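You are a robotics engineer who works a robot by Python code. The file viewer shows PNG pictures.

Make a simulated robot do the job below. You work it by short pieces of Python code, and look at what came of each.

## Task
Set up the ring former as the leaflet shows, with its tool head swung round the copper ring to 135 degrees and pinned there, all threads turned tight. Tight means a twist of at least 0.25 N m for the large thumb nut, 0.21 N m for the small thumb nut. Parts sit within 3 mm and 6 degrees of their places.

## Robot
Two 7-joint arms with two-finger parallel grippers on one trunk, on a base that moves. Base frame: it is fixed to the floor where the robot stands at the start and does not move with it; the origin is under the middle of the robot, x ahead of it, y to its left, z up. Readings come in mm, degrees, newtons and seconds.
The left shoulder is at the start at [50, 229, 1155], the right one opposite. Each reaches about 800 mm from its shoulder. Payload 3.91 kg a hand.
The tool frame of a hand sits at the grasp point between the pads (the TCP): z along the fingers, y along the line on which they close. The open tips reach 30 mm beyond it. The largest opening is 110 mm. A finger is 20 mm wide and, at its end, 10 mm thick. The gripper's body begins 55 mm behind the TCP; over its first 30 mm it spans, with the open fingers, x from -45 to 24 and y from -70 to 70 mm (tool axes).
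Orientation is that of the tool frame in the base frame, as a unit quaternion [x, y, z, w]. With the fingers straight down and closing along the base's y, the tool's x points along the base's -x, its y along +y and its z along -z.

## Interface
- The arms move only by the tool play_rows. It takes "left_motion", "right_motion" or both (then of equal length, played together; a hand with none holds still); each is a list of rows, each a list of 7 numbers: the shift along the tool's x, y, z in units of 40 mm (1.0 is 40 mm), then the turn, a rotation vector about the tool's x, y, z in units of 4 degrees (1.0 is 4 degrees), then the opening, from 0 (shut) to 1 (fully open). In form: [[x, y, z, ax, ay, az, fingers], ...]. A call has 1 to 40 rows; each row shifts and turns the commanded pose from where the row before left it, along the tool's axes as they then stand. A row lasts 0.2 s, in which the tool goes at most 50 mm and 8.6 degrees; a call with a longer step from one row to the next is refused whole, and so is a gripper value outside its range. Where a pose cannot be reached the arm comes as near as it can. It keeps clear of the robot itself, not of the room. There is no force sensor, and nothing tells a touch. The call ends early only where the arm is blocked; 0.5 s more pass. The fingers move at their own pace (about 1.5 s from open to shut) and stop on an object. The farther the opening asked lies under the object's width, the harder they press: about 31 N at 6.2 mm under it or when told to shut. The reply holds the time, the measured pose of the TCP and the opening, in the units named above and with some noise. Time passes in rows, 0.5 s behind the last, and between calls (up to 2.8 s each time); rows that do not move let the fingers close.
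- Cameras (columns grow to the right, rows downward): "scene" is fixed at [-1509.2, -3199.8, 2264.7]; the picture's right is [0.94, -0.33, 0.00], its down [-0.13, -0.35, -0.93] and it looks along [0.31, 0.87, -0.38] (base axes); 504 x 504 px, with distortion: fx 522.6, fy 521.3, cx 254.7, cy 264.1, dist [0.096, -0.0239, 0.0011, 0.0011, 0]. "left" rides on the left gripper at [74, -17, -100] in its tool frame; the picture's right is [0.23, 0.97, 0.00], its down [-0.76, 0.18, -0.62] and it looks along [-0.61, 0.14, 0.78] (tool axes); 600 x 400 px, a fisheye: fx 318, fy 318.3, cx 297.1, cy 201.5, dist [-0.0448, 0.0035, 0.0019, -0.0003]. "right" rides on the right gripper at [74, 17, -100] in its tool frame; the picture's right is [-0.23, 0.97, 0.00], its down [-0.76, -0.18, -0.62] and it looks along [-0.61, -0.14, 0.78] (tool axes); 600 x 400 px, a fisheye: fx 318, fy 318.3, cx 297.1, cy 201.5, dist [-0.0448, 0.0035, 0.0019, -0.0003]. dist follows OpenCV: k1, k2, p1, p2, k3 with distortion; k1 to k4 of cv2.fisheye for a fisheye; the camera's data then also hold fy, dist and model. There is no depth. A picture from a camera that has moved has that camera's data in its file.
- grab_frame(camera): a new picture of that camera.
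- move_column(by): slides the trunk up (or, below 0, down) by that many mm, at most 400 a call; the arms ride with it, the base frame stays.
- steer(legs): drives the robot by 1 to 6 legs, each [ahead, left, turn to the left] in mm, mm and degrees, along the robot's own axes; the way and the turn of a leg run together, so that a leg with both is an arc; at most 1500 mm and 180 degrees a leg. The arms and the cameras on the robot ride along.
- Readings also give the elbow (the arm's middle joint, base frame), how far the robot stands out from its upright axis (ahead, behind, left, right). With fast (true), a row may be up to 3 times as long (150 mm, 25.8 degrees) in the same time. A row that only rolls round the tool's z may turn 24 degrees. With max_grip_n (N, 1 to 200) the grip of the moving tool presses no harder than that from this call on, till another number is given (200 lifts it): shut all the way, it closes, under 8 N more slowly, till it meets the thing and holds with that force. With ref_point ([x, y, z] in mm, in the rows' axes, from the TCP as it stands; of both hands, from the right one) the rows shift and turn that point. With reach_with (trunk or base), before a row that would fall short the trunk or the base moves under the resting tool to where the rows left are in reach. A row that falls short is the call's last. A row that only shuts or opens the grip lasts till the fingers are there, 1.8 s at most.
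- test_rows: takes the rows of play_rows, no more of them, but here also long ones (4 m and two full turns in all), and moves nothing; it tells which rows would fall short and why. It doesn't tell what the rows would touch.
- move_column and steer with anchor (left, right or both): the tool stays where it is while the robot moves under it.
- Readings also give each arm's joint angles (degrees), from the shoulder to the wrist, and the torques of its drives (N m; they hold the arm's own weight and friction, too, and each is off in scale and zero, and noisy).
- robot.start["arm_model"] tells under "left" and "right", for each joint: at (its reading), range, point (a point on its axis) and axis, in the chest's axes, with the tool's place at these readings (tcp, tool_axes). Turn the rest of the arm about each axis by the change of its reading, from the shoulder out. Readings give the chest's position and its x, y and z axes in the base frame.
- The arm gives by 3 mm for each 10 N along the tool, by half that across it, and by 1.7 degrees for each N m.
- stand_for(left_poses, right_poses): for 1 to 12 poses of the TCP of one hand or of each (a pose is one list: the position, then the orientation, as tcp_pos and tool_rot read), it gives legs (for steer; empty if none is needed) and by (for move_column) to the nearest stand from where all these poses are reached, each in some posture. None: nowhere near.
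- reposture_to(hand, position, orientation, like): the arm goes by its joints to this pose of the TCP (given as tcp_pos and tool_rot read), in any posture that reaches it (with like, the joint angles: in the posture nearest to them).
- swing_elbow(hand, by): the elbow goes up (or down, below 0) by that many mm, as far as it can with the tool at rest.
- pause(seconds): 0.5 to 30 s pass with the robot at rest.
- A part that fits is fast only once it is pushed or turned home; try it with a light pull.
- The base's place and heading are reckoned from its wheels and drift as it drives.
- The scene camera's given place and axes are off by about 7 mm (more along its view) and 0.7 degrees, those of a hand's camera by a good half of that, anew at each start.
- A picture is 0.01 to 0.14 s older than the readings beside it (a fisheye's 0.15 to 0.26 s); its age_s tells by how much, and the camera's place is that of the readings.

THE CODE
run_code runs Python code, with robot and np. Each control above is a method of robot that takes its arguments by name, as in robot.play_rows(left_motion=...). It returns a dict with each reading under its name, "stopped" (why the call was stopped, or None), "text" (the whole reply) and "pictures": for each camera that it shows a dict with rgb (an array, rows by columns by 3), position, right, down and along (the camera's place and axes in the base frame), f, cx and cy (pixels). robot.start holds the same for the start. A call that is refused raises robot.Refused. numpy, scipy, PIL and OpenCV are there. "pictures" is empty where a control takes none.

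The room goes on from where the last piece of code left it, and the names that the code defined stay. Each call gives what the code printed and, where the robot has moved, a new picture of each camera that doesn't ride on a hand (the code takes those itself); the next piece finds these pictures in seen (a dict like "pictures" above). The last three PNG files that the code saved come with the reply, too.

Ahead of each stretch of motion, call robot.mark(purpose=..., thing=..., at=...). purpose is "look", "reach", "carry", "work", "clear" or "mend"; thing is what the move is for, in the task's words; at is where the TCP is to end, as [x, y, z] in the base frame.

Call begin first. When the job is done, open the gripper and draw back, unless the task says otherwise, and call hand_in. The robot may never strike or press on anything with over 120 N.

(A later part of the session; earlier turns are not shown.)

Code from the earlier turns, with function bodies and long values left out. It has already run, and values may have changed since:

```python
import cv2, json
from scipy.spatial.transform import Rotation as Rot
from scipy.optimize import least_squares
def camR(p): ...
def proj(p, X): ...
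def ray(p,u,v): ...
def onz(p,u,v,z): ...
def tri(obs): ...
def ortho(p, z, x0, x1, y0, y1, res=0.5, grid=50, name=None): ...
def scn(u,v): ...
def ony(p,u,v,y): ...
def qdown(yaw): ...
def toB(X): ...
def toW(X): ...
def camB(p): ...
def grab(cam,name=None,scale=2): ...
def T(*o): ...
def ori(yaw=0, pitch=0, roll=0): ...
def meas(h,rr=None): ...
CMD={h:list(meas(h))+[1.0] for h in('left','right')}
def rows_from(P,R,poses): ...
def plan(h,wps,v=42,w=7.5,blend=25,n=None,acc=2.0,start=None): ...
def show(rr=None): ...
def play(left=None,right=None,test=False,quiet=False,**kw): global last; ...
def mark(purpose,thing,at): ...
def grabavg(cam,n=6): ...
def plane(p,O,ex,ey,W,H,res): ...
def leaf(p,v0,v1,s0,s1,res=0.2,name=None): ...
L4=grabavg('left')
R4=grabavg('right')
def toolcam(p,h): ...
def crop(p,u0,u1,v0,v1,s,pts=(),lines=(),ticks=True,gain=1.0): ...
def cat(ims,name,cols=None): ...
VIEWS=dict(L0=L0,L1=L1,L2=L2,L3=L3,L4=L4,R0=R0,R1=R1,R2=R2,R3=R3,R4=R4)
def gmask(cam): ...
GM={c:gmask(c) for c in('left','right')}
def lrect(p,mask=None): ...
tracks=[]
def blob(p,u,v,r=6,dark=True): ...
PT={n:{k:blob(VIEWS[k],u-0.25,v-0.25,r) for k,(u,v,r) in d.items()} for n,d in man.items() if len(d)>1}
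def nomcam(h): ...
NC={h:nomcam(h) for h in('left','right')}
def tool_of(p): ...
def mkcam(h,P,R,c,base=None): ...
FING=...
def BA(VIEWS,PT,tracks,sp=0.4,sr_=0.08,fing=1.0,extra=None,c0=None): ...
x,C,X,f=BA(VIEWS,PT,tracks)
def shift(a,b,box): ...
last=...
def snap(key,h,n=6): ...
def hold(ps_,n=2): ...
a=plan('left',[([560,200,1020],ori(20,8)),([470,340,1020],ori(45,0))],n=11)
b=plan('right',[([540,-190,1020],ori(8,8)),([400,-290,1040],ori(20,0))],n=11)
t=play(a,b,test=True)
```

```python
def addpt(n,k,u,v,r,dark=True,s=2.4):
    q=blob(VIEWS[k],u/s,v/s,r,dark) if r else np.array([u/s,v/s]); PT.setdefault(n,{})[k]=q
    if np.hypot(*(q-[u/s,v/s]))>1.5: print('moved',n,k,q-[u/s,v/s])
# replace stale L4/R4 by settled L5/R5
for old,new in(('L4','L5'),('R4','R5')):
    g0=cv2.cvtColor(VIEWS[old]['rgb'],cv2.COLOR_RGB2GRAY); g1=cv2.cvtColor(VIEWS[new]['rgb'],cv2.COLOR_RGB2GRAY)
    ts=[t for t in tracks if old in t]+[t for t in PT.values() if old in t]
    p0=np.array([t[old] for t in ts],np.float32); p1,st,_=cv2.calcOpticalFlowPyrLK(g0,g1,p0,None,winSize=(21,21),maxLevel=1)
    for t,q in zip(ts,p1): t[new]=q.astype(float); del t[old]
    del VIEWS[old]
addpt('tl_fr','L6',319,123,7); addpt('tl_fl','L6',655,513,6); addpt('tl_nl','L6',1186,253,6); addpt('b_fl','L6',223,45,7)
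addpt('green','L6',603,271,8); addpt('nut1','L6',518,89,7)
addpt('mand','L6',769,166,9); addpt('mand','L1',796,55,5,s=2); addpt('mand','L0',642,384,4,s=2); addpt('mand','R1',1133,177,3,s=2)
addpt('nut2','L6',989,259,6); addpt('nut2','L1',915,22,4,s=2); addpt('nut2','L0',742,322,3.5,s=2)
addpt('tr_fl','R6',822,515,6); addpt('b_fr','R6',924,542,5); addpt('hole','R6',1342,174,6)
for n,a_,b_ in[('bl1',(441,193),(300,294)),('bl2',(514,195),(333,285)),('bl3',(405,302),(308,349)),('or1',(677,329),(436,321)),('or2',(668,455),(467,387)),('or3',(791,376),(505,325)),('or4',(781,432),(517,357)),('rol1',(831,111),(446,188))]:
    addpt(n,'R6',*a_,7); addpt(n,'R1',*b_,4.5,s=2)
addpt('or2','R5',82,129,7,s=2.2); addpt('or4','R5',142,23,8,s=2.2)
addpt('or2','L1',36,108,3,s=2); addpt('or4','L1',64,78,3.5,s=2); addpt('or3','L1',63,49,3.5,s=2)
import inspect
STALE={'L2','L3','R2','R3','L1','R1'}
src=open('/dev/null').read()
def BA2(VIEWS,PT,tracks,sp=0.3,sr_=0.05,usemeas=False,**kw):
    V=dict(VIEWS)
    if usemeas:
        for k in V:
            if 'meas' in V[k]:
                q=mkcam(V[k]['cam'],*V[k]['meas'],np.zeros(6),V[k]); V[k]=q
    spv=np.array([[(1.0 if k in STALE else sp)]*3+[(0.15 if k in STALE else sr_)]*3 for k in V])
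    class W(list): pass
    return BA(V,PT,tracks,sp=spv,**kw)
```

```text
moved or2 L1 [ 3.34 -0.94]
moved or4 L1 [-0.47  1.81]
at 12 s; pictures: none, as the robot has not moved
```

```python
def BA(VIEWS,PT,tracks,sp=0.3,sr_=0.05,fing=1.0,extra=None,c0=None,use=0.0,verbose=True):
    vk=list(VIEWS); TP={k:tool_of(VIEWS[k]) for k in vk}; pn=[n for n in PT if len(PT[n])>1]
    for k in vk:
        if 'meas' in VIEWS[k]: TP[k]=(TP[k][0]*(1-use)+use*VIEWS[k]['meas'][0],TP[k][1])
    spv=np.array([[(1.0 if k in STALE else sp)]*3+[(0.15 if k in STALE else sr_)]*3 for k in vk])
    X0=[tri([(VIEWS[k],*uv) for k,uv in PT[n].items()])[0] for n in pn]
    nv=len(vk)
    x0=np.r_[np.zeros(12) if c0 is None else c0,np.zeros(3),[635,60,0],[10,55,30],np.zeros(6*nv),np.ravel(X0)]
    tk={k:([i for i,t in enumerate(tracks) if k in t],np.array([t[k] for t in tracks if k in t])) for k in vk}
    pk={k:([i for i,n in enumerate(pn) if k in PT[n]],np.array([PT[n][k] for n in pn if k in PT[n]])) for k in vk}
    def rays(p,uv):
        d=p['dist']; x=(uv[:,0]-p['cx'])/p['f']; y=(uv[:,1]-p['cy'])/p['fy']; td=np.hypot(x,y); th=td
        for i in range(15): th=td/(1+d[0]*th**2+d[1]*th**4+d[2]*th**6+d[3]*th**8)
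        return np.stack([np.sin(th)*x/td,np.sin(th)*y/td,np.cos(th)],1)
    tr={k:rays(VIEWS[k],tk[k][1]) for k in vk if len(tk[k][0])}
    def cams(x):
        C={}
        for i,k in enumerate(vk):
            P,R=TP[k]; e=x[21+6*i:27+6*i]; P=P+e[:3]; R=Rot.from_rotvec(e[3:],degrees=True).as_matrix()@R
            if k in('L0','R0'):
                Z=Rot.from_euler('z',x[14],degrees=True).as_matrix(); P=Z@P+[x[12],x[13],0]; R=Z@R
            h=VIEWS[k]['cam']; C[k]=mkcam(h,P,R,x[:6] if h=='left' else x[6:12],VIEWS[k])
        return C
    def f(x,parts=False):
        C=cams(x); out={}
        n=Rot.from_euler('z',x[17],degrees=True).apply([-np.sin(np.radians(x[16])),0,np.cos(np.radians(x[16]))]); A=np.array([x[15],0,830])
        S=np.zeros((len(tracks),3)); W=np.zeros(len(tracks))
        for k in tr:
            d=tr[k]@camR(C[k]); t=((A-C[k]['position'])@n)/(d@n); w=1/t**2
            S[tk[k][0]]+=(C[k]['position']+d*t[:,None])*w[:,None]; W[tk[k][0]]+=w
        S/=W[:,None]
        out['leaf']=np.concatenate([((proj(C[k],S[tk[k][0]])-tk[k][1])/0.3).ravel() for k in tr])
        X=x[21+6*nv:].reshape(-1,3)
        out['pts']=np.concatenate([((proj(C[k],X[pk[k][0]])-pk[k][1])/0.25).ravel() for k in vk if len(pk[k][0])])
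        w,y,z=x[18:21]
        out['fing']=fing*np.concatenate([((proj(mkcam(h,np.zeros(3),np.eye(3),x[6*j:6*j+6]),[[a*w,b*y,z] for (a,b),uv in FING[h]])-[uv for _,uv in FING[h]])/0.7).ravel() for j,h in enumerate(('left','right'))])
        out['prior']=np.r_[x[:12]/([3,3,3,.35,.35,.35]*2),x[12:15]/[8,8,.5],(x[18:21]-[9.7,55,29.7])/[1,.5,.7]]
        out['view']=(x[21:21+6*nv].reshape(-1,6)/spv).ravel()
        if extra: out['extra']=extra(x,dict(zip(pn,X)),C)
        return out if parts else np.concatenate(list(out.values()))
    s=least_squares(f,x0,loss='soft_l1',f_scale=2,x_scale='jac',max_nfev=20)
    x=s.x; sd=np.sqrt(np.diag(np.linalg.inv(s.jac.T@s.jac)))
    print('cost',round(s.cost,1),{k:round(float(np.sqrt(np.mean(v**2))),2) for k,v in f(x,True).items()})
    print('left',x[:6],sd[:6]); print('right',x[6:12],sd[6:12]); print('odo',x[12:15],'leaf',x[15:18],'fing',x[18:21])
    if verbose:
        for i,k in enumerate(vk): print(k,x[21+6*i:27+6*i])
    return x,cams(x),dict(zip(pn,x[21+6*nv:].reshape(-1,3))),f
def level(x,X,C):
    z=[X[n][2] for n in('tl_fr','tl_fl','tl_nl','tr_fl','tr_nl')]; b=[X[n][2] for n in('b_fr','b_fl','b_nr')]
    return np.r_[(z-np.mean(z))/0.4,(b-np.mean(b))/0.4]
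x,C,X,f=BA(VIEWS,PT,tracks)
for n in X: print(n,X[n],{k:(proj(C[k],X[n])-PT[n][k]).round(1).tolist() for k in PT[n]})
_=BA(VIEWS,PT,tracks,use=1.0,verbose=False)
x,C,X,f=BA(VIEWS,PT,tracks,extra=level)
for n in X: print(n,X[n])
```

```text
cost 222.6 {'leaf': 0.58, 'pts': 2.22, 'fing': 0.54, 'prior': 0.92, 'view': 0.74}
left [ 2.26  3.53 -3.8   0.39 -0.16 -0.22] [0.47 0.35 0.81 0.09 0.11 0.07]
right [ 1.95 -5.03  0.29  0.43 -0.59  0.25] [0.43 0.32 0.77 0.09 0.09 0.06]
odo [3.91 1.49 0.38] leaf [636.67  59.89   0.57] fing [ 9.45 55.41 29.41]
L0 [-0.02  0.1  -0.03  0.    0.02  0.03]
L1 [ 0.42  1.56  0.08  0.06 -0.13  0.07]
L2 [ 0.65  0.39 -0.22 -0.08 -0.06  0.06]
L3 [ 0.94 -0.46  0.8  -0.07  0.01  0.12]
R0 [ 0.03 -0.1  -0.22 -0.04  0.03 -0.04]
R1 [-0.14  1.06  0.43  0.02 -0.2  -0.06]
R2 [-1.61  0.51 -0.66 -0.12  0.01  0.05]
R3 [-0.69 -0.44  1.14  0.05  0.03  0.05]
L5 [ 0.09 -0.02 -0.03 -0.05  0.01  0.02]
R5 [-0.25 -0.14 -0.47  0.03  0.01  0.03]
L6 [-0.05 -0.02  0.53  0.03  0.02 -0.16]
R6 [ 0.22 -0.02  0.12 -0.   -0.02  0.02]
tl_fr [593.44 226.74 826.64] {'L0': [-0.0, -1.2], 'R1': [0.2, 0.1], 'L1': [0.3, 0.1], 'L5': [-0.0, 0.2], 'L6': [-0.1, -0.4]}
tl_fl [589.97 481.44 826.9 ] {'L0': [-0.1, 0.2], 'R1': [-0.6, -0.3], 'L1': [0.0, -0.2], 'L6': [0.0, 0.3]}
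tl_nl [290.19 478.98 825.11] {'L0': [-0.2, -0.1], 'R0': [-0.9, 0.1], 'L6': [0.1, 0.3]}
tr_fl [ 598.15 -213.62  827.66] {'R1': [0.0, -0.1], 'L1': [-0.2, 0.2], 'R5': [0.0, 0.2], 'R6': [0.2, -0.5]}
tr_nl [ 298.6  -216.37  828.36] {'R1': [0.1, 0.0], 'L0': [-0.1, 0.0], 'R0': [-0.1, -0.1]}
b_fr [ 603.41 -153.34  837.68] {'R1': [-0.0, 0.0], 'L1': [0.0, 0.0], 'R5': [0.0, -0.2], 'R6': [-0.2, 0.3]}
b_fl [599.76 167.06 837.64] {'L1': [0.2, -0.0], 'L5': [-0.0, 0.0], 'L6': [-0.1, -0.1]}
b_nr [ 283.81 -157.05  838.25] {'R1': [-0.1, -0.0], 'L0': [-0.1, 0.1], 'R0': [0.2, -0.1]}
hole [328.7    3.33 855.9 ] {'R1': [-0.0, 0.1], 'L0': [0.1, -0.0], 'R0': [0.0, 0.1], 'R6': [0.1, -0.1]}
green [528.   354.26 840.28] {'L0': [0.2, 0.0], 'R1': [0.0, 0.1], 'L1': [0.0, 0.1], 'L6': [0.0, -0.2]}
nut1 [510.96 273.05 840.02] {'L0': [0.1, 0.1], 'R1': [-0.0, -0.1], 'L1': [-0.0, 0.1], 'L6': [0.0, -0.1]}
mand [449.02 349.69 847.87] {'L6': [-0.1, 0.0], 'L1': [-0.1, -0.1], 'L0': [0.2, 0.1], 'R1': [0.1, -0.1]}
nut2 [389.08 428.66 840.61] {'L6': [-0.0, 0.1], 'L1': [-0.1, -0.2], 'L0': [0.0, 0.0]}
bl1 [ 427.2  -410.27  839.1 ] {'R6': [0.0, 0.1], 'R1': [-0.1, -0.1]}
bl2 [ 427.01 -376.66  841.32] {'R6': [0.0, 0.0], 'R1': [-0.0, -0.0]}
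bl3 [ 481.49 -430.73  838.75] {'R6': [-0.0, 0.1], 'R1': [-0.0, -0.1]}
or1 [ 487.63 -303.17  835.7 ] {'R6': [-0.0, 0.0], 'R1': [-0.0, -0.0]}
or2 [ 559.19 -301.72  836.28] {'R6': [-0.0, 0.1], 'R1': [-0.0, -0.1], 'R5': [0.3, -0.0], 'L1': [-6.1, -0.4]}
or3 [ 505.35 -248.17  836.77] {'R6': [-0.0, -0.0], 'R1': [0.0, 0.0], 'L1': [-0.0, -0.0]}
or4 [ 538.41 -247.56  836.39] {'R6': [-0.0, 0.1], 'R1': [0.1, -0.2], 'R5': [-0.0, 0.0], 'L1': [0.0, 0.0]}
rol1 [ 377.92 -253.5   843.72] {'R6': [-0.0, -0.0], 'R1': [0.0, 0.0]}
cost 236.7 {'leaf': 0.58, 'pts': 2.21, 'fing': 1.45, 'prior': 0.9, 'view': 0.87}
left [ 2.48  3.27 -4.48  0.33 -0.07 -0.21] [0.49 0.37 0.84 0.09 0.11 0.07]
right [ 1.98 -3.93 -1.01  0.37 -0.49  0.27] [0.44 0.44 0.81 0.1  0.09 0.06]
odo [5.19 0.81 0.32] leaf [634.31  59.8    0.62] fing [ 9.49 55.71 29.3 ]
cost 288.1 {'leaf': 0.59, 'pts': 2.29, 'fing': 2.64, 'prior': 0.64, 'view': 1.29, 'extra': 0.32}
left [ 1.19  2.6  -3.18  0.08  0.05 -0.2 ] [0.47 0.34 0.82 0.08 0.11 0.07]
right [ 0.55 -3.31  0.22  0.29 -0.25  0.32] [0.48 0.58 0.85 0.08 0.09 0.07]
odo [6.51 0.7  0.38] leaf [635.07  59.67   0.71] fing [ 9.39 55.23 29.4 ]
L0 [-0.24 -0.03  0.05 -0.05  0.05  0.02]
L1 [ 1.23  0.55  0.25  0.01 -0.09  0.13]
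L2 [-0.23  0.48 -0.8  -0.04 -0.06  0.  ]
L3 [ 0.07 -0.06  0.67 -0.08 -0.01  0.06]
R0 [ 0.18  0.01 -0.06 -0.02 -0.   -0.03]
R1 [ 0.24  1.52 -0.44 -0.07 -0.44 -0.06]
R2 [-1.76  0.06 -2.52 -0.09  0.02  0.03]
R3 [-0.98 -0.65 -0.09  0.06  0.05  0.02]
L5 [-0.72  0.58  0.27 -0.1   0.02  0.  ]
R5 [-0.73 -0.22 -1.27  0.04  0.02  0.04]
L6 [ 0.29 -0.17  1.28  0.01 -0.03 -0.14]
R6 [ 1.04  0.53  0.21  0.03 -0.09  0.05]
tl_fr [592.59 227.22 827.58]
tl_fl [589.49 480.92 827.76]
tl_nl [291.01 478.18 827.68]
tr_fl [ 597.35 -210.96  827.39]
tr_nl [ 299.03 -213.41  827.49]
b_fr [ 602.66 -150.92  837.48]
b_fl [599.2  167.74 837.79]
b_nr [ 284.38 -154.23  837.61]
hole [328.98   5.6  856.49]
green [527.51 353.95 841.6 ]
nut1 [510.65 273.21 840.99]
mand [449.01 349.43 849.4 ]
nut2 [389.35 427.85 842.98]
bl1 [ 427.68 -408.21  836.55]
bl2 [ 427.29 -374.2   839.46]
bl3 [ 482.63 -429.23  835.18]
or1 [ 487.68 -300.43  834.53]
or2 [ 558.63 -298.96  835.66]
or3 [ 505.17 -245.48  836.19]
or4 [ 537.91 -244.91  836.05]
rol1 [ 377.98 -250.6   843.1 ]
at 12 s; pictures: none, as the robot has not moved
```

```python
del PT['or2']['L1']; del PT['tl_fr']['L0']; del PT['tl_nl']['R0']
x,C,X,f=BA(VIEWS,PT,tracks,extra=level,c0=x[:12]*0+[2.26,3.53,-3.8,.39,-.16,-.22,1.95,-5.03,.29,.43,-.59,.25],verbose=False)
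for n in ('tl_fr','tl_nl','tr_fl','b_fr','green','nut1','nut2','mand'): print(n,X[n])
CAL={'left':x[:6].copy(),'right':x[6:12].copy()}
def cal(p): 
    P,R=tool_of(p); return mkcam(p['cam'],P,R,CAL[p['cam']],p)
def around(p,Xc,half,px=450,pts=(),lines=(),gain=1.0):
    u,v=proj(p,Xc); d=np.linalg.norm(np.asarray(Xc)-p['position']); h=half*318/d
    return crop(p,u-h,u+h,v-h,v+h,px/(2*h),pts,lines,gain=gain)
cat([around(C[k],Xc,45,340) for Xc in([540,447,835],[445,445,835],[449,350,840],[528,354,835]) for k in('L0','L1','L6','R1')],'a.png',4)
```

```text
cost 164.1 {'leaf': 0.58, 'pts': 0.56, 'fing': 0.54, 'prior': 0.91, 'view': 0.69, 'extra': 0.38}
left [ 2.72  3.14 -4.05  0.27 -0.24 -0.23] [0.45 0.32 0.76 0.07 0.1  0.06]
right [ 2.17 -5.31 -0.06  0.3  -0.57  0.25] [0.42 0.3  0.75 0.08 0.08 0.06]
odo [3.38 1.09 0.36] leaf [636.27  59.94   0.69] fing [ 9.48 55.59 29.51]
tl_fr [593.02 226.93 827.14]
tl_nl [290.14 478.16 827.04]
tr_fl [ 597.97 -213.34  827.39]
b_fr [ 603.11 -153.    837.78]
green [527.46 354.09 841.64]
nut1 [510.53 273.07 841.12]
nut2 [388.81 428.41 841.82]
mand [448.69 349.51 849.08]
at 12 s; pictures: a.png
```

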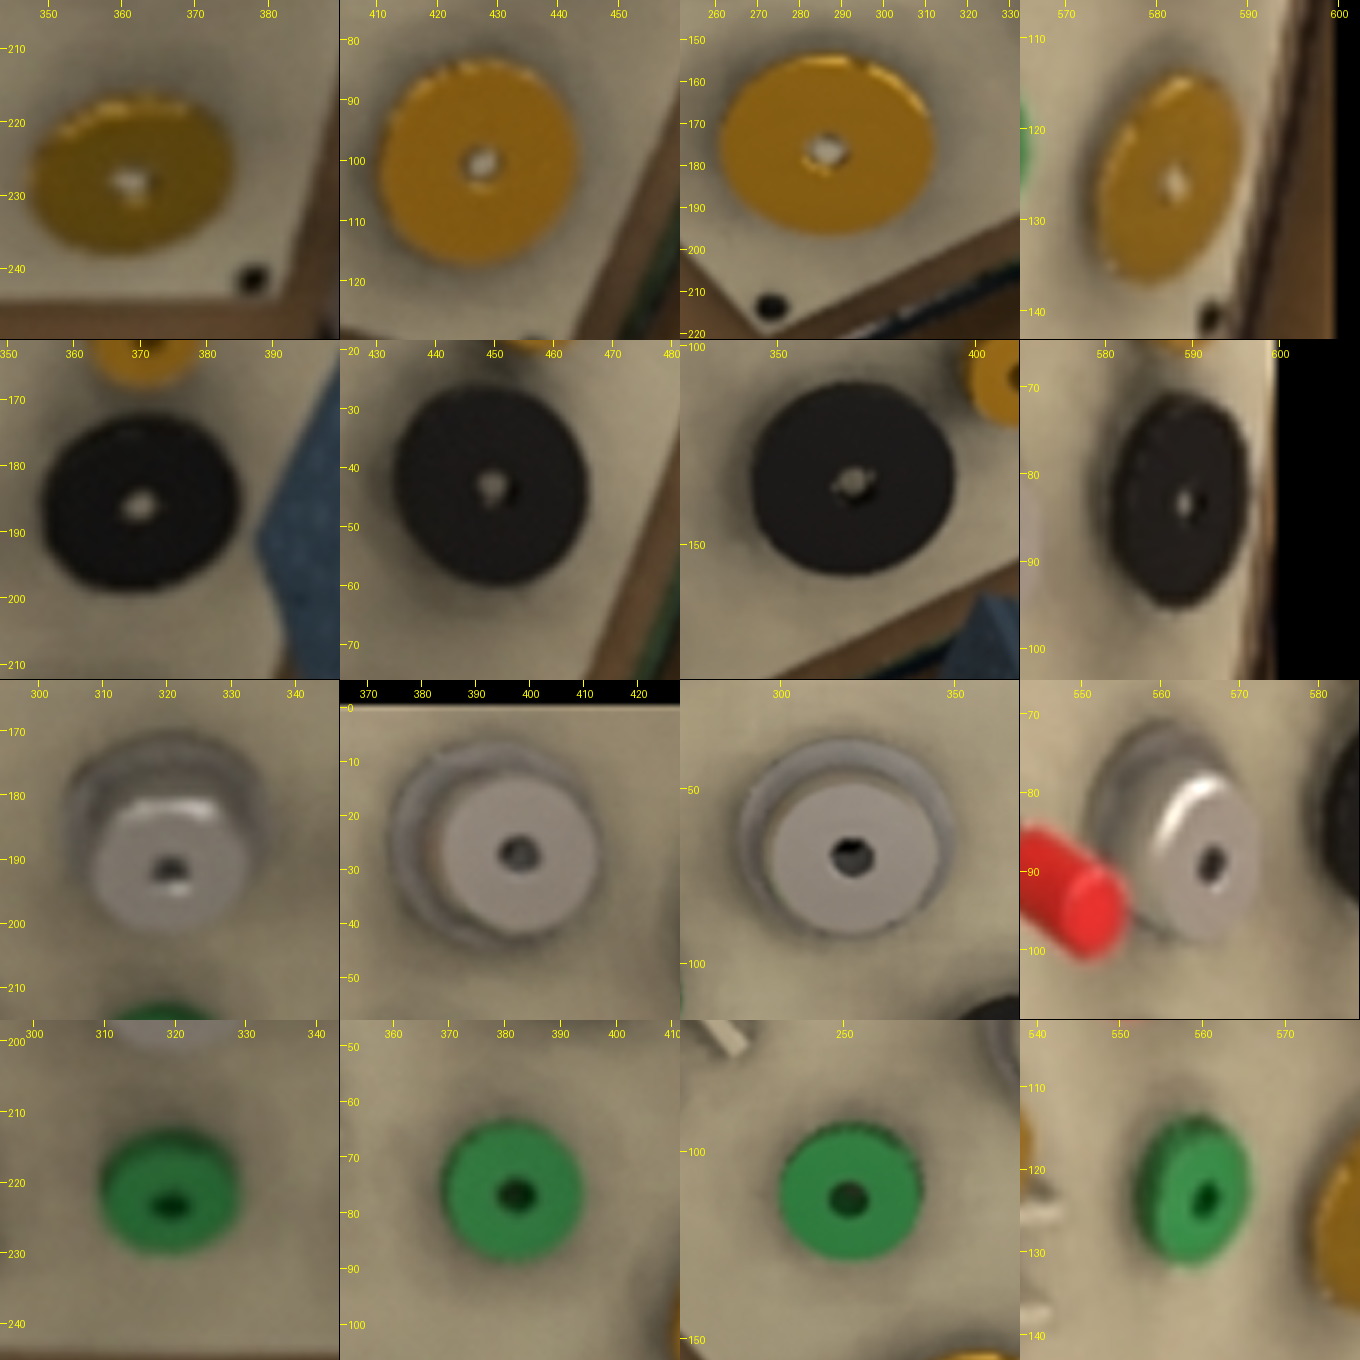

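```python
from scipy.ndimage import map_coordinates, gaussian_filter1d
def circ(c,r,z,n=120,ph=None):
    ph=np.linspace(0,2*np.pi,n,endpoint=False) if ph is None else ph
    return np.stack([c[0]+r*np.cos(ph),c[1]+r*np.sin(ph),np.broadcast_to(z,ph.shape)],1)
def lin(im): return im.astype(np.float32)
def edges(p,uv,nrm,sr,pol=None):
    t=np.arange(-sr-1.5,sr+1.51,0.25); q=uv[:,None,:]+t[None,:,None]*nrm[:,None,:]
    im=lin(p['rgb']); pr=np.stack([map_coordinates(im[...,c],[q[...,1],q[...,0]],order=1,mode='nearest') for c in range(3)],-1)
    d=gaussian_filter1d(pr,2.5,axis=1,order=1)*4
    g=np.linalg.norm(d,axis=2) if pol is None else np.maximum(d@(np.asarray(pol,float)/np.linalg.norm(pol)),0)
    g2=g.copy(); g2[:,:6]=0; g2[:,-6:]=0
    i=g2.argmax(1); k=np.arange(len(i)); ok=(i>6)&(i<len(t)-7); i=np.clip(i,1,len(t)-2)
    den=g[k,i-1]-2*g[k,i]+g[k,i+1]; off=t[i]+0.25*np.clip(0.5*(g[k,i-1]-g[k,i+1])/np.where(den<0,den,-1e-6),-1,1)
    inb=(uv[:,0]>3)&(uv[:,0]<596)&(uv[:,1]>3)&(uv[:,1]<396)
    return uv+off[:,None]*nrm, g[k,i]*ok*inb
def fit(views,par,free,rings,srs=(4,2.5,1.5),gmin=3,prior=None,name=None,mask=True,half=None,quiet=False,gain=1.3):
    """par dict; rings: list of dict(r=key,z=key or (zbot,ztop) for silhouette, side='all'/'near'/'far', pol, views, arc)"""
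    par=dict(par); p0=dict(par); ph=np.linspace(0,2*np.pi,90,endpoint=False)
    def val(q,k): return q[k] if isinstance(k,str) and k in q else (eval(k,{},q) if isinstance(k,str) else k)
    def pts(q,rg,p,phs,near):
        z=rg['z']; z=np.where(near,val(q,z[0]),val(q,z[1])) if isinstance(z,tuple) else np.full(len(phs),val(q,z))
        return circ((val(q,rg.get('x','x')),val(q,rg.get('y','y'))),val(q,rg['r']),z,ph=phs)
    for sr in srs:
        obs=[]
        for vi,p in enumerate(views):
            for rg in rings:
                if 'views' in rg and vi not in rg['views']: continue
                c=np.array([val(par,rg.get('x','x')),val(par,rg.get('y','y'))]); r_=val(par,rg['r'])
                nn=np.stack([np.cos(ph),np.sin(ph)],1); dc=p['position'][:2]-c; s=(nn@dc-r_)/np.linalg.norm(dc); near=s>0
                sel={'all':np.ones(len(ph),bool),'near':s>0.05,'far':s<-0.05}[rg.get('side','all')]
                if 'sel' in rg: sel=sel&rg['sel'](ph,p)
                phs=ph[sel]; nr=near[sel]
                if not len(phs): continue
                uv=proj(p,pts(par,rg,p,phs,nr)); tg=proj(p,pts(par,rg,p,phs+0.01,nr))-uv; nm=np.stack([tg[:,1],-tg[:,0]],1); nm/=np.linalg.norm(nm,axis=1)[:,None]
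                q2=dict(rg); q2['r']=r_+0.5; nm*=np.sign(((proj(p,pts(par,q2,p,phs,nr))-uv)*nm).sum(1))[:,None]
                e,g=edges(p,uv,nm,min(sr,rg.get('sr',99)),rg.get('pol')); ok=g>gmin
                m=p.get('mask',GM[p['cam']] if mask else None)
                if m is not None: ok&=m[np.clip(uv[:,1].astype(int),0,399),np.clip(uv[:,0].astype(int),0,599)]>0
                if ok.any(): obs.append((p,rg,phs[ok],nr[ok],e[ok],nm[ok],np.minimum(g[ok]/10,1)))
        def f(x):
            q=dict(par); q.update(zip(free,x))
            r=[((proj(p,pts(q,rg,p,phs,nr))-e)*nm).sum(1)*w/0.3 for p,rg,phs,nr,e,nm,w in obs]
            r.append([(q[k]-p0[k])/(prior or {}).get(k,20) for k in free])
            return np.concatenate(r)
        s=least_squares(f,[par[k] for k in free],loss='cauchy',f_scale=1.0); par.update(zip(free,s.x))
    if not quiet: print({k:round(float(v),2) for k,v in par.items()},'n',len(s.fun),'med',round(float(np.median(np.abs(s.fun)))*0.3,2))
    ims=[]
    for vi,p in enumerate(views):
        ls=[pts(par,rg,p,phs,nr) for pp,rg,phs,nr,e,nm,w in obs if pp is p]
        if ls:
            al=np.vstack(ls); ims.append(around(p,(al.max(0)+al.min(0))/2,half or 0.8*np.ptp(al,axis=0).max()+3,340,lines=ls,gain=gain))
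    if name: cat(ims,name,min(4,len(ims)))
    par['ims']=ims
    return par
SIL=[dict(r='r',z=('z0','z1'))]
V4=[C[k] for k in('L0','L1','L6','R1')]
F={}
F['shim']=fit(V4,dict(x=540,y=447,r=29,z0=833,z1=836),['x','y','r','z0','z1'],SIL,srs=(7,4,2,1.5))
F['clamp']=fit(V4,dict(x=443,y=445,r=28,z0=833,z1=840),['x','y','r','z0','z1'],SIL,srs=(7,4,2,1.5))
F['green']=fit(V4,dict(x=527.5,y=354,r=18,z0=827,z1=841),['x','y','r','z0','z1'],SIL)
F['mand']=fit(V4,dict(x=448.7,y=349.5,r=23,R=30,z0=827,z1=833,z2=849),['x','y','r','R','z0','z2'],[dict(r='r',z='z2',side='far',sr=2),dict(r='R',z='z0',side='near',sr=2.5)])
cat(sum([F[k]['ims'] for k in F],[]),'a.png',4)
```

```text
{'x': 540.54, 'y': 436.54, 'r': 27.46, 'z0': 836.25, 'z1': 839.03} n 355 med 0.16
{'x': 440.64, 'y': 435.24, 'r': 26.48, 'z0': 836.03, 'z1': 842.98} n 310 med 0.11
{'x': 527.76, 'y': 353.99, 'r': 18.58, 'z0': 831.22, 'z1': 840.19} n 365 med 0.15
{'x': 448.92, 'y': 349.29, 'r': 20.99, 'R': 29.62, 'z0': 826.71, 'z1': 833.0, 'z2': 848.16} n 311 med 0.16
at 12 s; pictures: a.png
```

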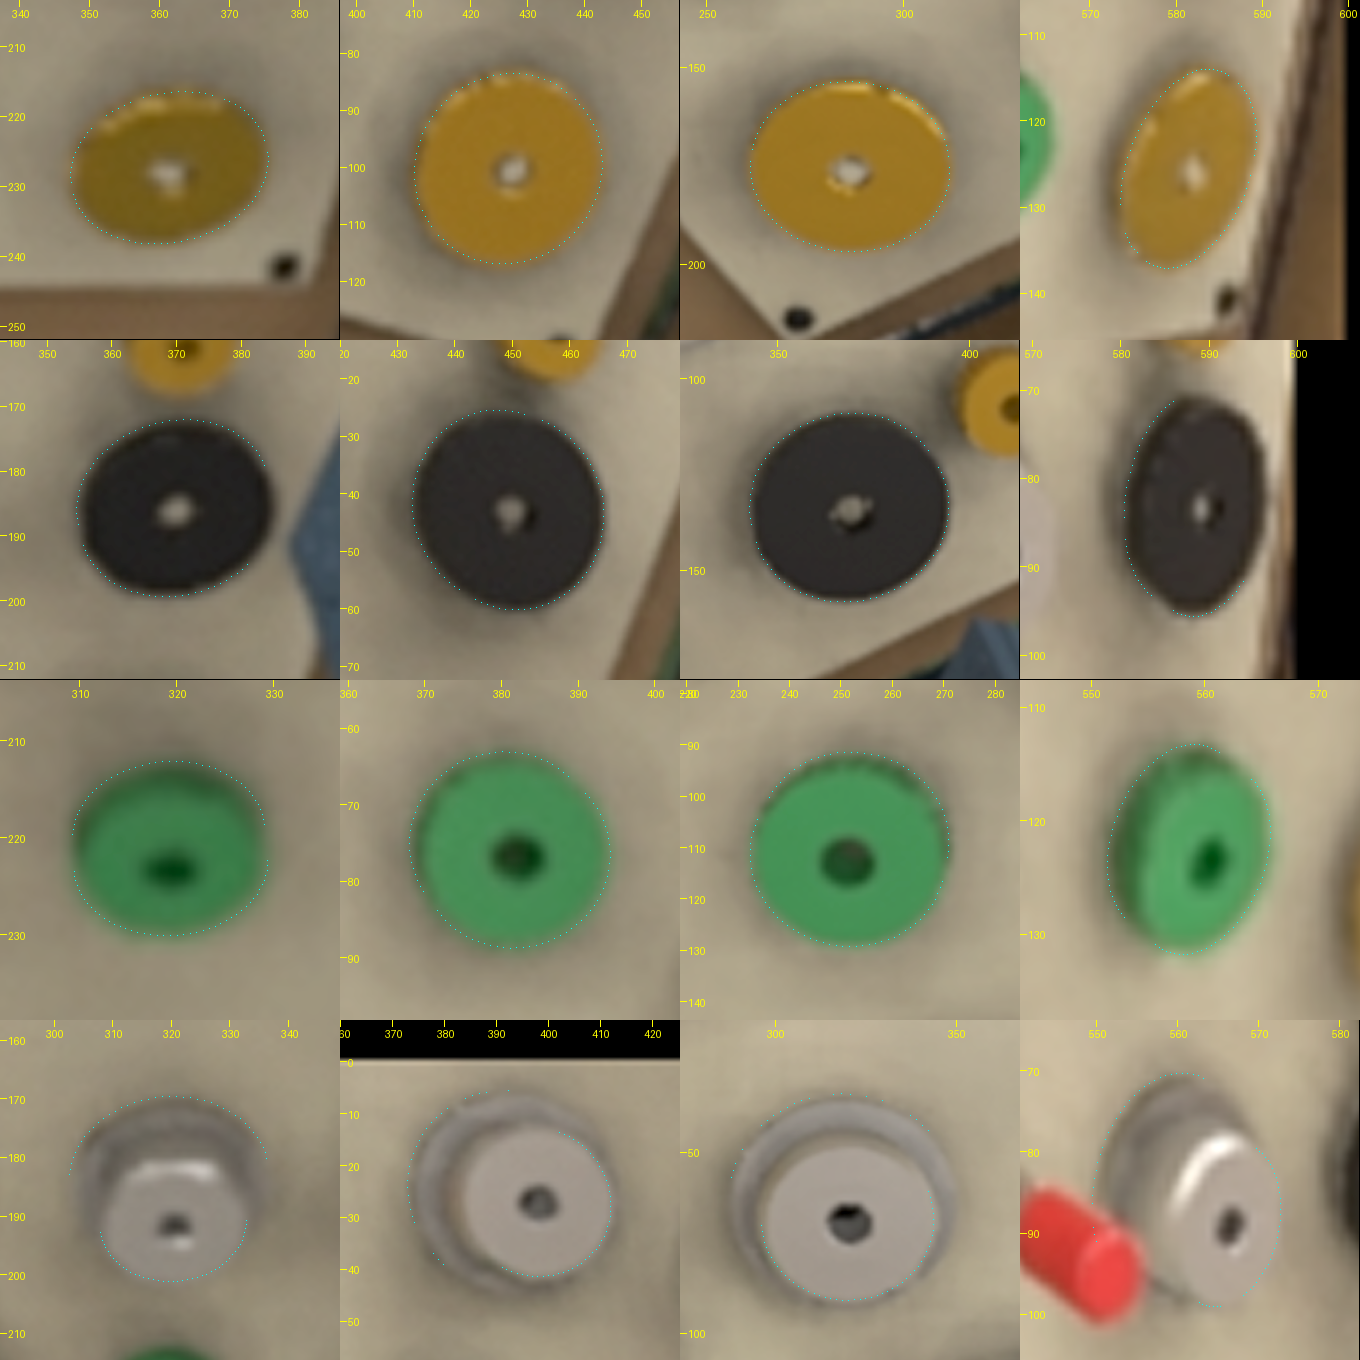

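```python
def go(h,wps,hold_=2,**kw):
    pk={k:kw.pop(k) for k in('v','w','blend','n','acc') if k in kw}
    ps_=plan(h,wps,**pk)
    return play(**{h:hold(ps_,hold_) if hold_ else ps_},**kw)
mark('reach','brass shim',[540.5,436.5,863])
go('left',[([540.5,436.5,915],ori(45),76)])
L7=snap('L7','left'); c7=cal(L7); print(c7['P'])
F['shim']=fit([C['L6'],C['L1'],c7],F['shim'],['x','y','r','z0','z1'],SIL) if F['shim'].pop('ims') else 0
q=dict(F['shim']); q.pop('ims'); q2=fit([c7],q,['x','y'],SIL)
cat(F['shim']['ims'],'a.png'); crop(c7,0,600,0,300,2.4).save('b.png')
```

```text
left P [539.8 436.2 912.9] err [-0.7 -0.3 -2.1] roterr [0.1 0.  0.1] open 75.5 q [88.3, 54.8, -98.1, 64.8, -87.0, 81.1, -125.0] tq [15.28, -0.85, 4.44, -1.62, -0.07, 0.05, -0.06]
right P [ 401.5 -289.4 1041.2] err [1.5 0.6 1.2] roterr [ 0.  -0.3 -0.3] open 109.9 q [100.1, 65.3, -88.3, 114.8, -81.7, 98.0, -149.7] tq [10.18, -1.28, 5.89, -0.36, 0.06, -0.08, -0.05]
clock 14.4 stopped None chest [  -0.    -3.4 1158. ]
[540.75 437.6  912.09]
{'x': 539.98, 'y': 435.97, 'r': 27.55, 'z0': 837.87, 'z1': 839.94} n 266 med 0.17
{'x': 539.92, 'y': 435.99, 'r': 27.55, 'z0': 837.87, 'z1': 839.94} n 87 med 0.12
at 14 s; pictures: scene, a.png, b.png
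```

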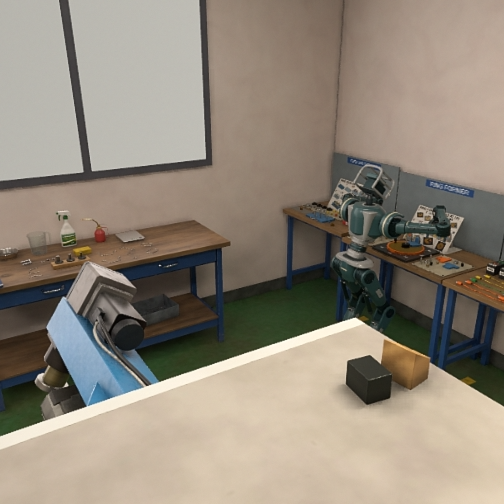

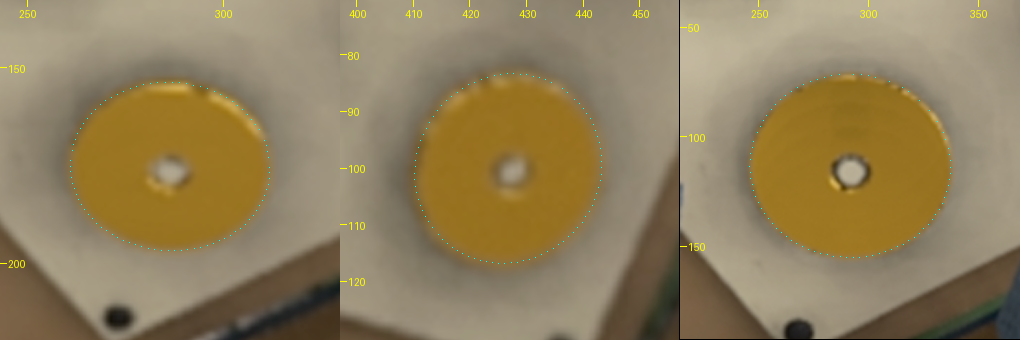

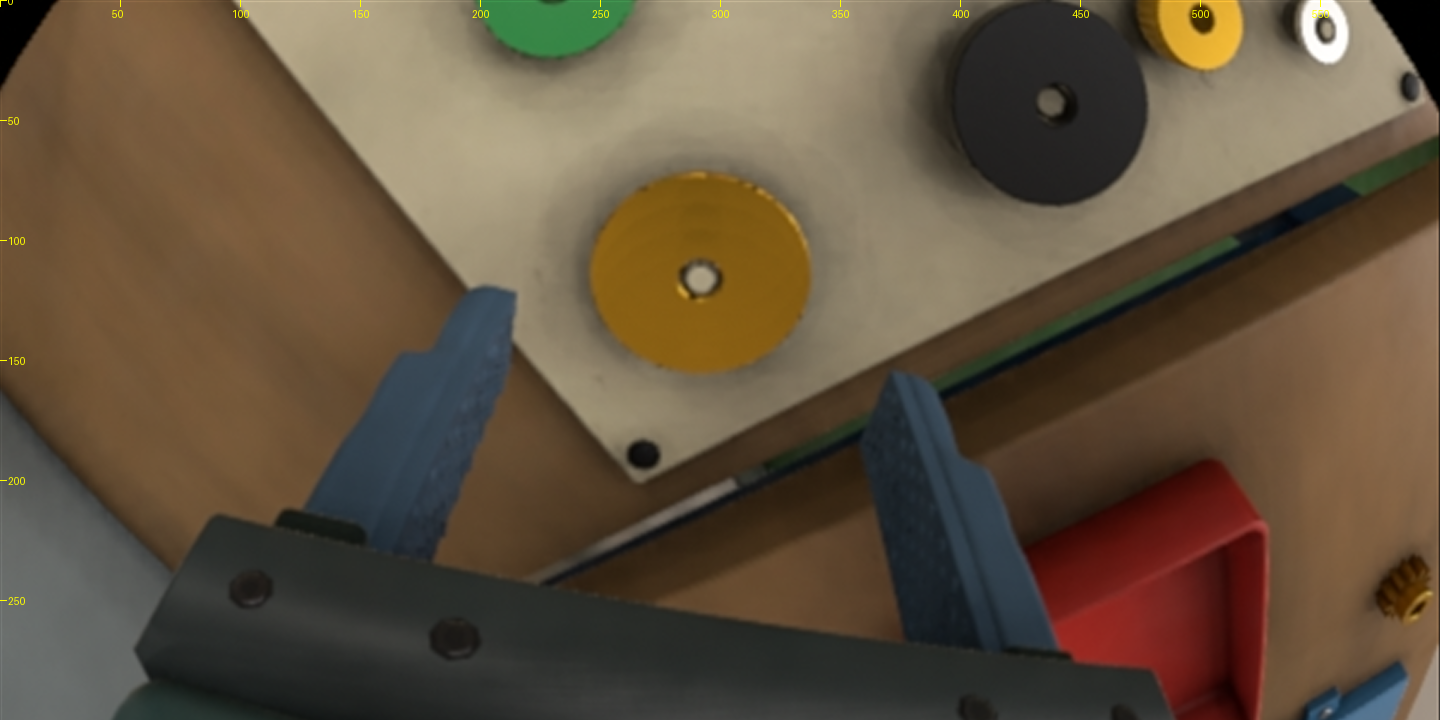

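```python
addpt('tl_fl','L7',643,454,10); addpt('tl_nl','L7',1410,86,7)
addpt('shimpeg','L7',700,278,7,dark=False); addpt('shimpeg','L6',688,423,4.5,dark=False); addpt('shimpeg','L1',855,201,3.5,dark=False,s=2)
addpt('clpeg','L7',1051,102,8,dark=False); addpt('clpeg','L6',886,321,5,dark=False); addpt('clpeg','L1',899,87,4,dark=False,s=2); addpt('clpeg','L0',741,372,3.5,dark=False,s=2)
addpt('nut2','L7',1203,18,6.5)
x,C,X,f=BA(VIEWS,PT,tracks,extra=level,c0=np.r_[CAL['left'],CAL['right']])
for n in X:
    if 'L7' in PT[n]: print(n,X[n],{k:(proj(C[k],X[n])-PT[n][k]).round(1).tolist() for k in PT[n]})
_=BA(VIEWS,PT,tracks,extra=level,c0=np.r_[CAL['left'],CAL['right']],use=1,verbose=False)
CAL={'left':x[:6].copy(),'right':x[6:12].copy()}
def tcam(p): return mkcam(p['cam'],np.zeros(3),np.eye(3),CAL[p['cam']],p)
def fpts(o): return [[a*9.5,b*(o/2+0.5),z] for a in(-1,1) for b in(-1,1) for z in (29.5,0)]
crop(tcam(L7),170,420,100,230,5.5,fpts(75.5),gain=1.5).save('a.png')
cat([around(C['R6'],[437,5,900],60,700,gain=1.8),around(C['R1'],[437,5,900],60,700,gain=1.8)],'b.png')
```

```text
cost 169.0 {'leaf': 0.58, 'pts': 0.56, 'fing': 0.53, 'prior': 0.93, 'view': 0.71, 'extra': 0.32}
left [ 2.85  3.08 -4.19  0.27 -0.25 -0.26] [0.43 0.29 0.7  0.07 0.09 0.06]
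right [ 2.28 -5.28 -0.21  0.31 -0.58  0.23] [0.41 0.3  0.72 0.08 0.08 0.05]
odo [3.13 1.16 0.34] leaf [636.09  59.94   0.7 ] fing [ 9.49 55.66 29.53]
L0 [ 0.05  0.07 -0.21  0.    0.01  0.03]
L1 [ 0.11  1.2  -0.05  0.04 -0.1   0.08]
L2 [ 0.56  0.36  0.06 -0.04 -0.05  0.03]
L3 [ 0.92 -0.42  1.01 -0.04  0.02  0.09]
R0 [-0.05 -0.07 -0.03 -0.    0.01 -0.02]
R1 [-0.01  1.05  0.43 -0.04 -0.17 -0.08]
R2 [-1.48  0.42 -0.73 -0.11 -0.02  0.03]
R3 [-0.53 -0.45  1.05  0.06  0.01  0.03]
L5 [ 0.04  0.08  0.03 -0.04  0.01  0.  ]
R5 [-0.14 -0.05 -0.61  0.02  0.01  0.02]
L6 [-0.17  0.    0.72  0.03  0.04 -0.16]
R6 [ 0.21 -0.08  0.04 -0.02 -0.02  0.02]
L7 [ 0.13  0.   -0.02  0.01 -0.02  0.03]
tl_fl [589.54 481.38 827.57] {'L0': [-0.2, -0.1], 'R1': [-0.8, -0.4], 'L1': [-0.2, -0.1], 'L6': [-0.2, 0.1], 'L7': [0.1, 0.2]}
tl_nl [289.83 478.03 827.23] {'L0': [-0.5, 0.1], 'L6': [0.2, 0.1], 'L7': [-0.0, 0.1]}
nut2 [388.56 428.63 841.74] {'L6': [0.0, 0.2], 'L1': [0.0, -0.1], 'L0': [0.1, -0.1], 'L7': [-0.0, -0.1]}
shimpeg [539.34 435.13 842.63] {'L7': [-0.0, -0.0], 'L6': [0.1, 0.1], 'L1': [-0.1, 0.1]}
clpeg [440.32 435.25 839.63] {'L7': [-0.1, -0.1], 'L6': [0.0, 0.4], 'L1': [0.0, -0.3], 'L0': [0.1, -0.1]}
cost 322.2 {'leaf': 0.62, 'pts': 1.19, 'fing': 0.42, 'prior': 0.89, 'view': 1.03, 'extra': 7.35}
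left [ 2.71  2.96 -3.74  0.29 -0.24 -0.27] [0.47 0.32 0.75 0.08 0.11 0.06]
right [ 2.37 -5.29 -0.52  0.29 -0.56  0.22] [0.43 0.32 0.75 0.09 0.09 0.06]
odo [1.66 1.12 0.1 ] leaf [635.13  59.89   0.6 ] fing [ 9.5  55.65 29.59]
at 14 s; pictures: a.png, b.png
```

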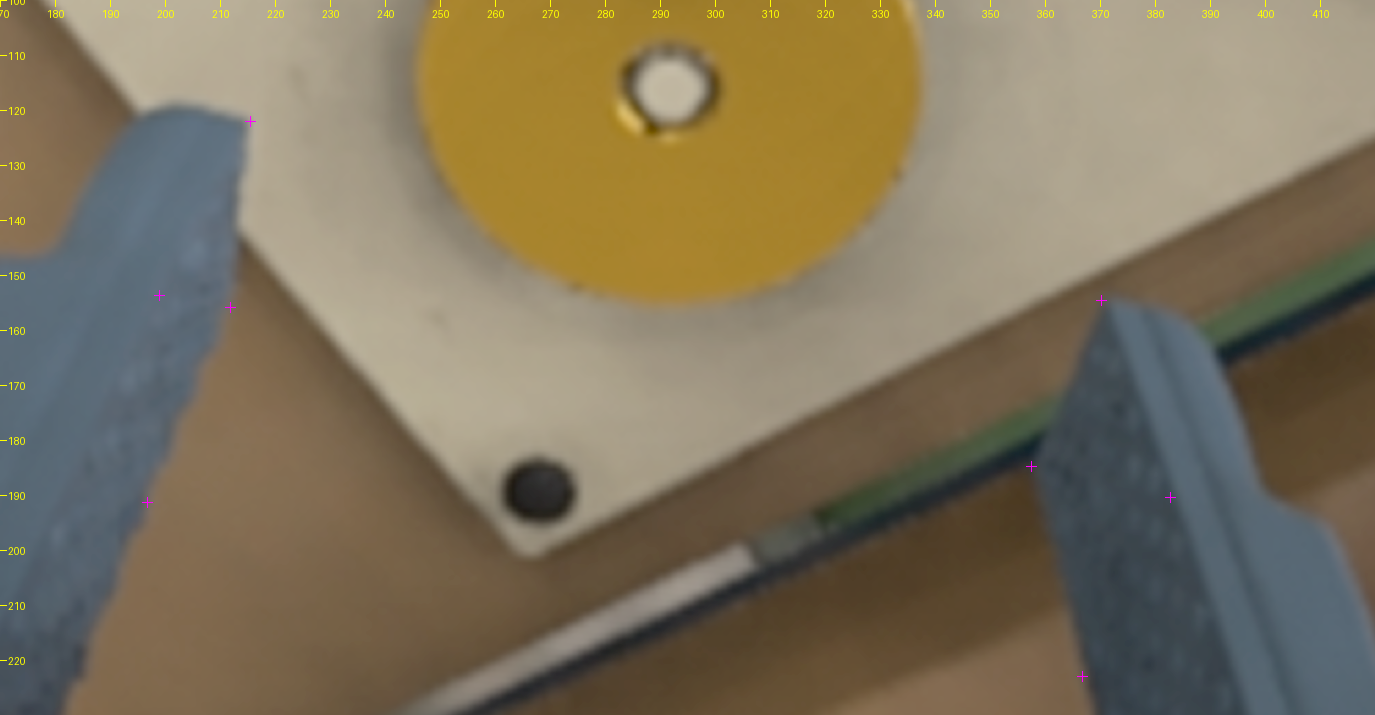

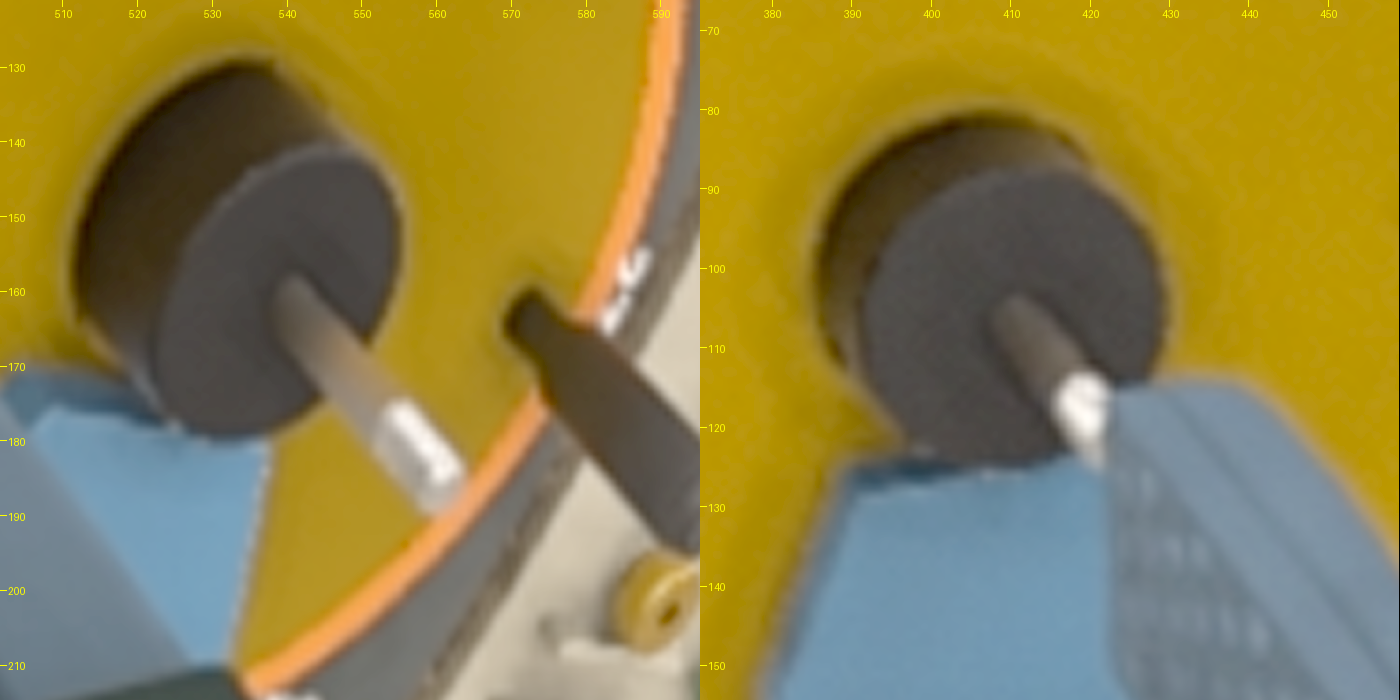

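```python
def act(h): return tool_of(grab(h))
def off(h):
    P,R=act(h); return P-CMD[h][0], R@CMD[h][1].T
def grip(h,mm,n=None,rows=1,**kw):
    P,R,g=CMD[h]
    if n: kw['max_grip_n']=n
    return play(**{h:[(P,R,mm/110)]*rows},**kw)
F['hub']=fit([C['R6'],C['R1']],dict(x=438,y=6,r=28,z0=856,z1=885),['x','y','r','z0','z1'],[dict(r='r',z=('z0','z1'))],srs=(6,4,2,1.5),name='b.png')
o,_=off('left')
go('left',[(np.array([539.9,435.9,864])-o,None,68)],v=25)
print(act('left')[0])
L8=snap('L8','left'); c8=cal(L8)
q=dict(F['shim']); q.pop('ims'); q2=fit([c8],q,['x','y'],SIL,mask=False)
crop(c8,150,450,50,260,4,lines=[circ((q['x'],q['y']),q['r'],q['z1'])]).save('a.png')
```

```text
{'x': 439.41, 'y': 3.87, 'r': 30.31, 'z0': 856.25, 'z1': 881.08} n 156 med 0.21
left P [540.  437.  866.5] err [ 0.3  2.2 -0.4] roterr [0.1 0.1 0.1] open 68.1 q [83.0, 53.2, -98.5, 62.3, -87.2, 75.7, -125.9] tq [15.59, 0.65, 4.29, -1.76, -0.05, 0.05, -0.01]
right P [ 401.5 -289.4 1041.2] err [1.5 0.6 1.2] roterr [ 0.  -0.3 -0.3] open 109.9 q [100.1, 65.3, -88.3, 114.8, -81.7, 98.0, -149.7] tq [10.23, -1.42, 5.9, -0.28, 0.03, -0.01, -0.08]
clock 16.1 stopped None chest [  -0.1   -3.4 1158. ]
[539.26 437.45 865.52]
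{'x': 538.97, 'y': 436.89, 'r': 27.55, 'z0': 837.87, 'z1': 839.94} n 86 med 0.18
at 16 s; pictures: scene, b.png, a.png
```

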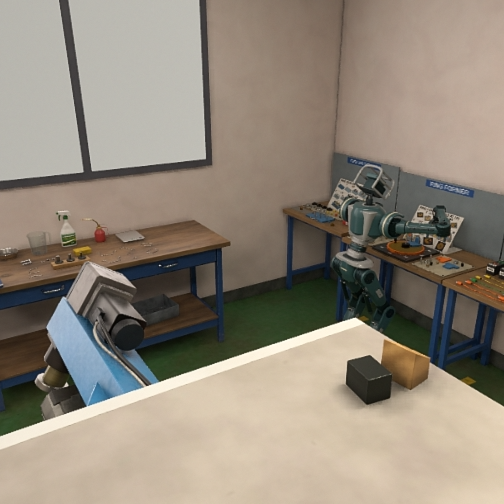

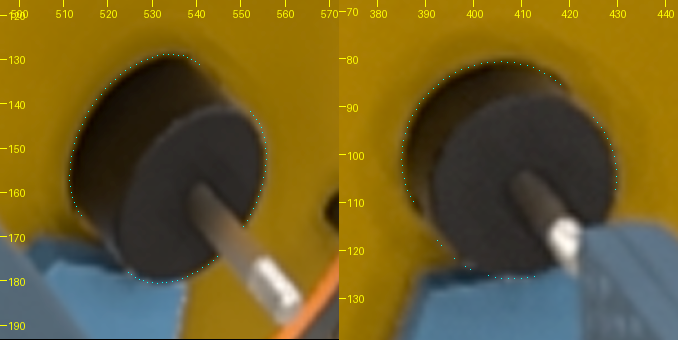

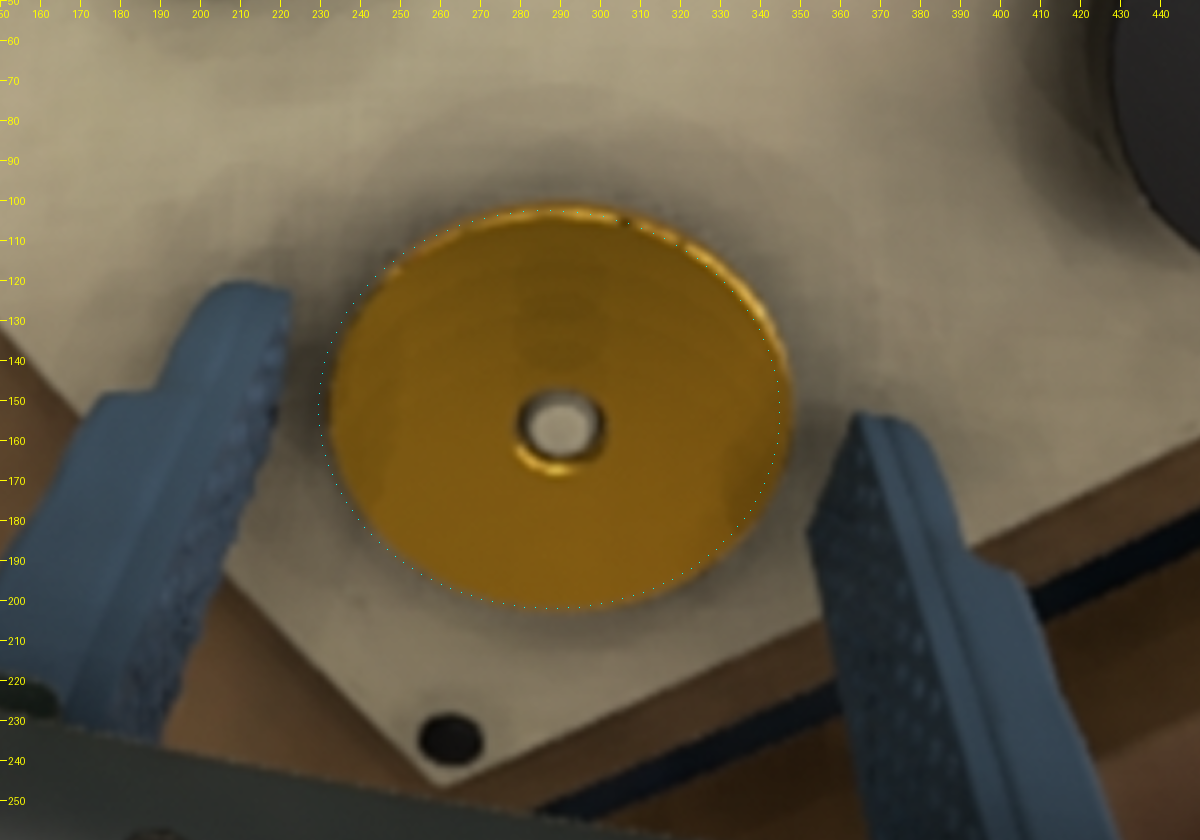

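```python
def pose(h):
    P,R=act(h); return (P+meas(h)[0])/2,R
def cal(p):
    P,R=tool_of(p)
    if 'meas' in p: P=(P+p['meas'][0])/2
    return mkcam(p['cam'],P,R,CAL[p['cam']],p)
def off(h):
    P,R=pose(h); return P-CMD[h][0], R@CMD[h][1].T
def rel(h,d,g=None,n=1):
    P,R,g0=CMD[h]; g=g0 if g is None else g/110
    return [(P+np.asarray(d,float)*(k+1)/n,R,g) for k in range(n)]
a=rel('left',[-0.3,-0.5,-1.5]); a+=[(a[-1][0],a[-1][1],0.0)]
play(left=a,max_grip_n=20)
play(left=rel('left',[0,0,0],n=2),quiet=True)
print(last['left_opening'])
L9=snap('L9','left'); crop(cal(L9),150,450,50,260,4).save('a.png')
```

```text
left P [539.6 436.9 865.5] err [0.3 2.6 0.1] roterr [ 0.2  0.2 -0. ] open 56.0 q [82.8, 53.1, -98.4, 62.2, -87.3, 75.6, -125.9] tq [16.09, 1.16, 4.07, -1.84, -0.03, 0.06, -0.16]
right P [ 401.5 -289.3 1041.2] err [1.5 0.7 1.2] roterr [ 0.  -0.3 -0.3] open 109.9 q [100.1, 65.3, -88.3, 114.8, -81.6, 98.0, -149.7] tq [9.98, -1.4, 6.1, -0.12, 0.04, -0.03, -0.09]
clock 17.4 stopped None chest [   0.    -3.3 1157.9]
56.0
at 18 s; pictures: scene, a.png
```

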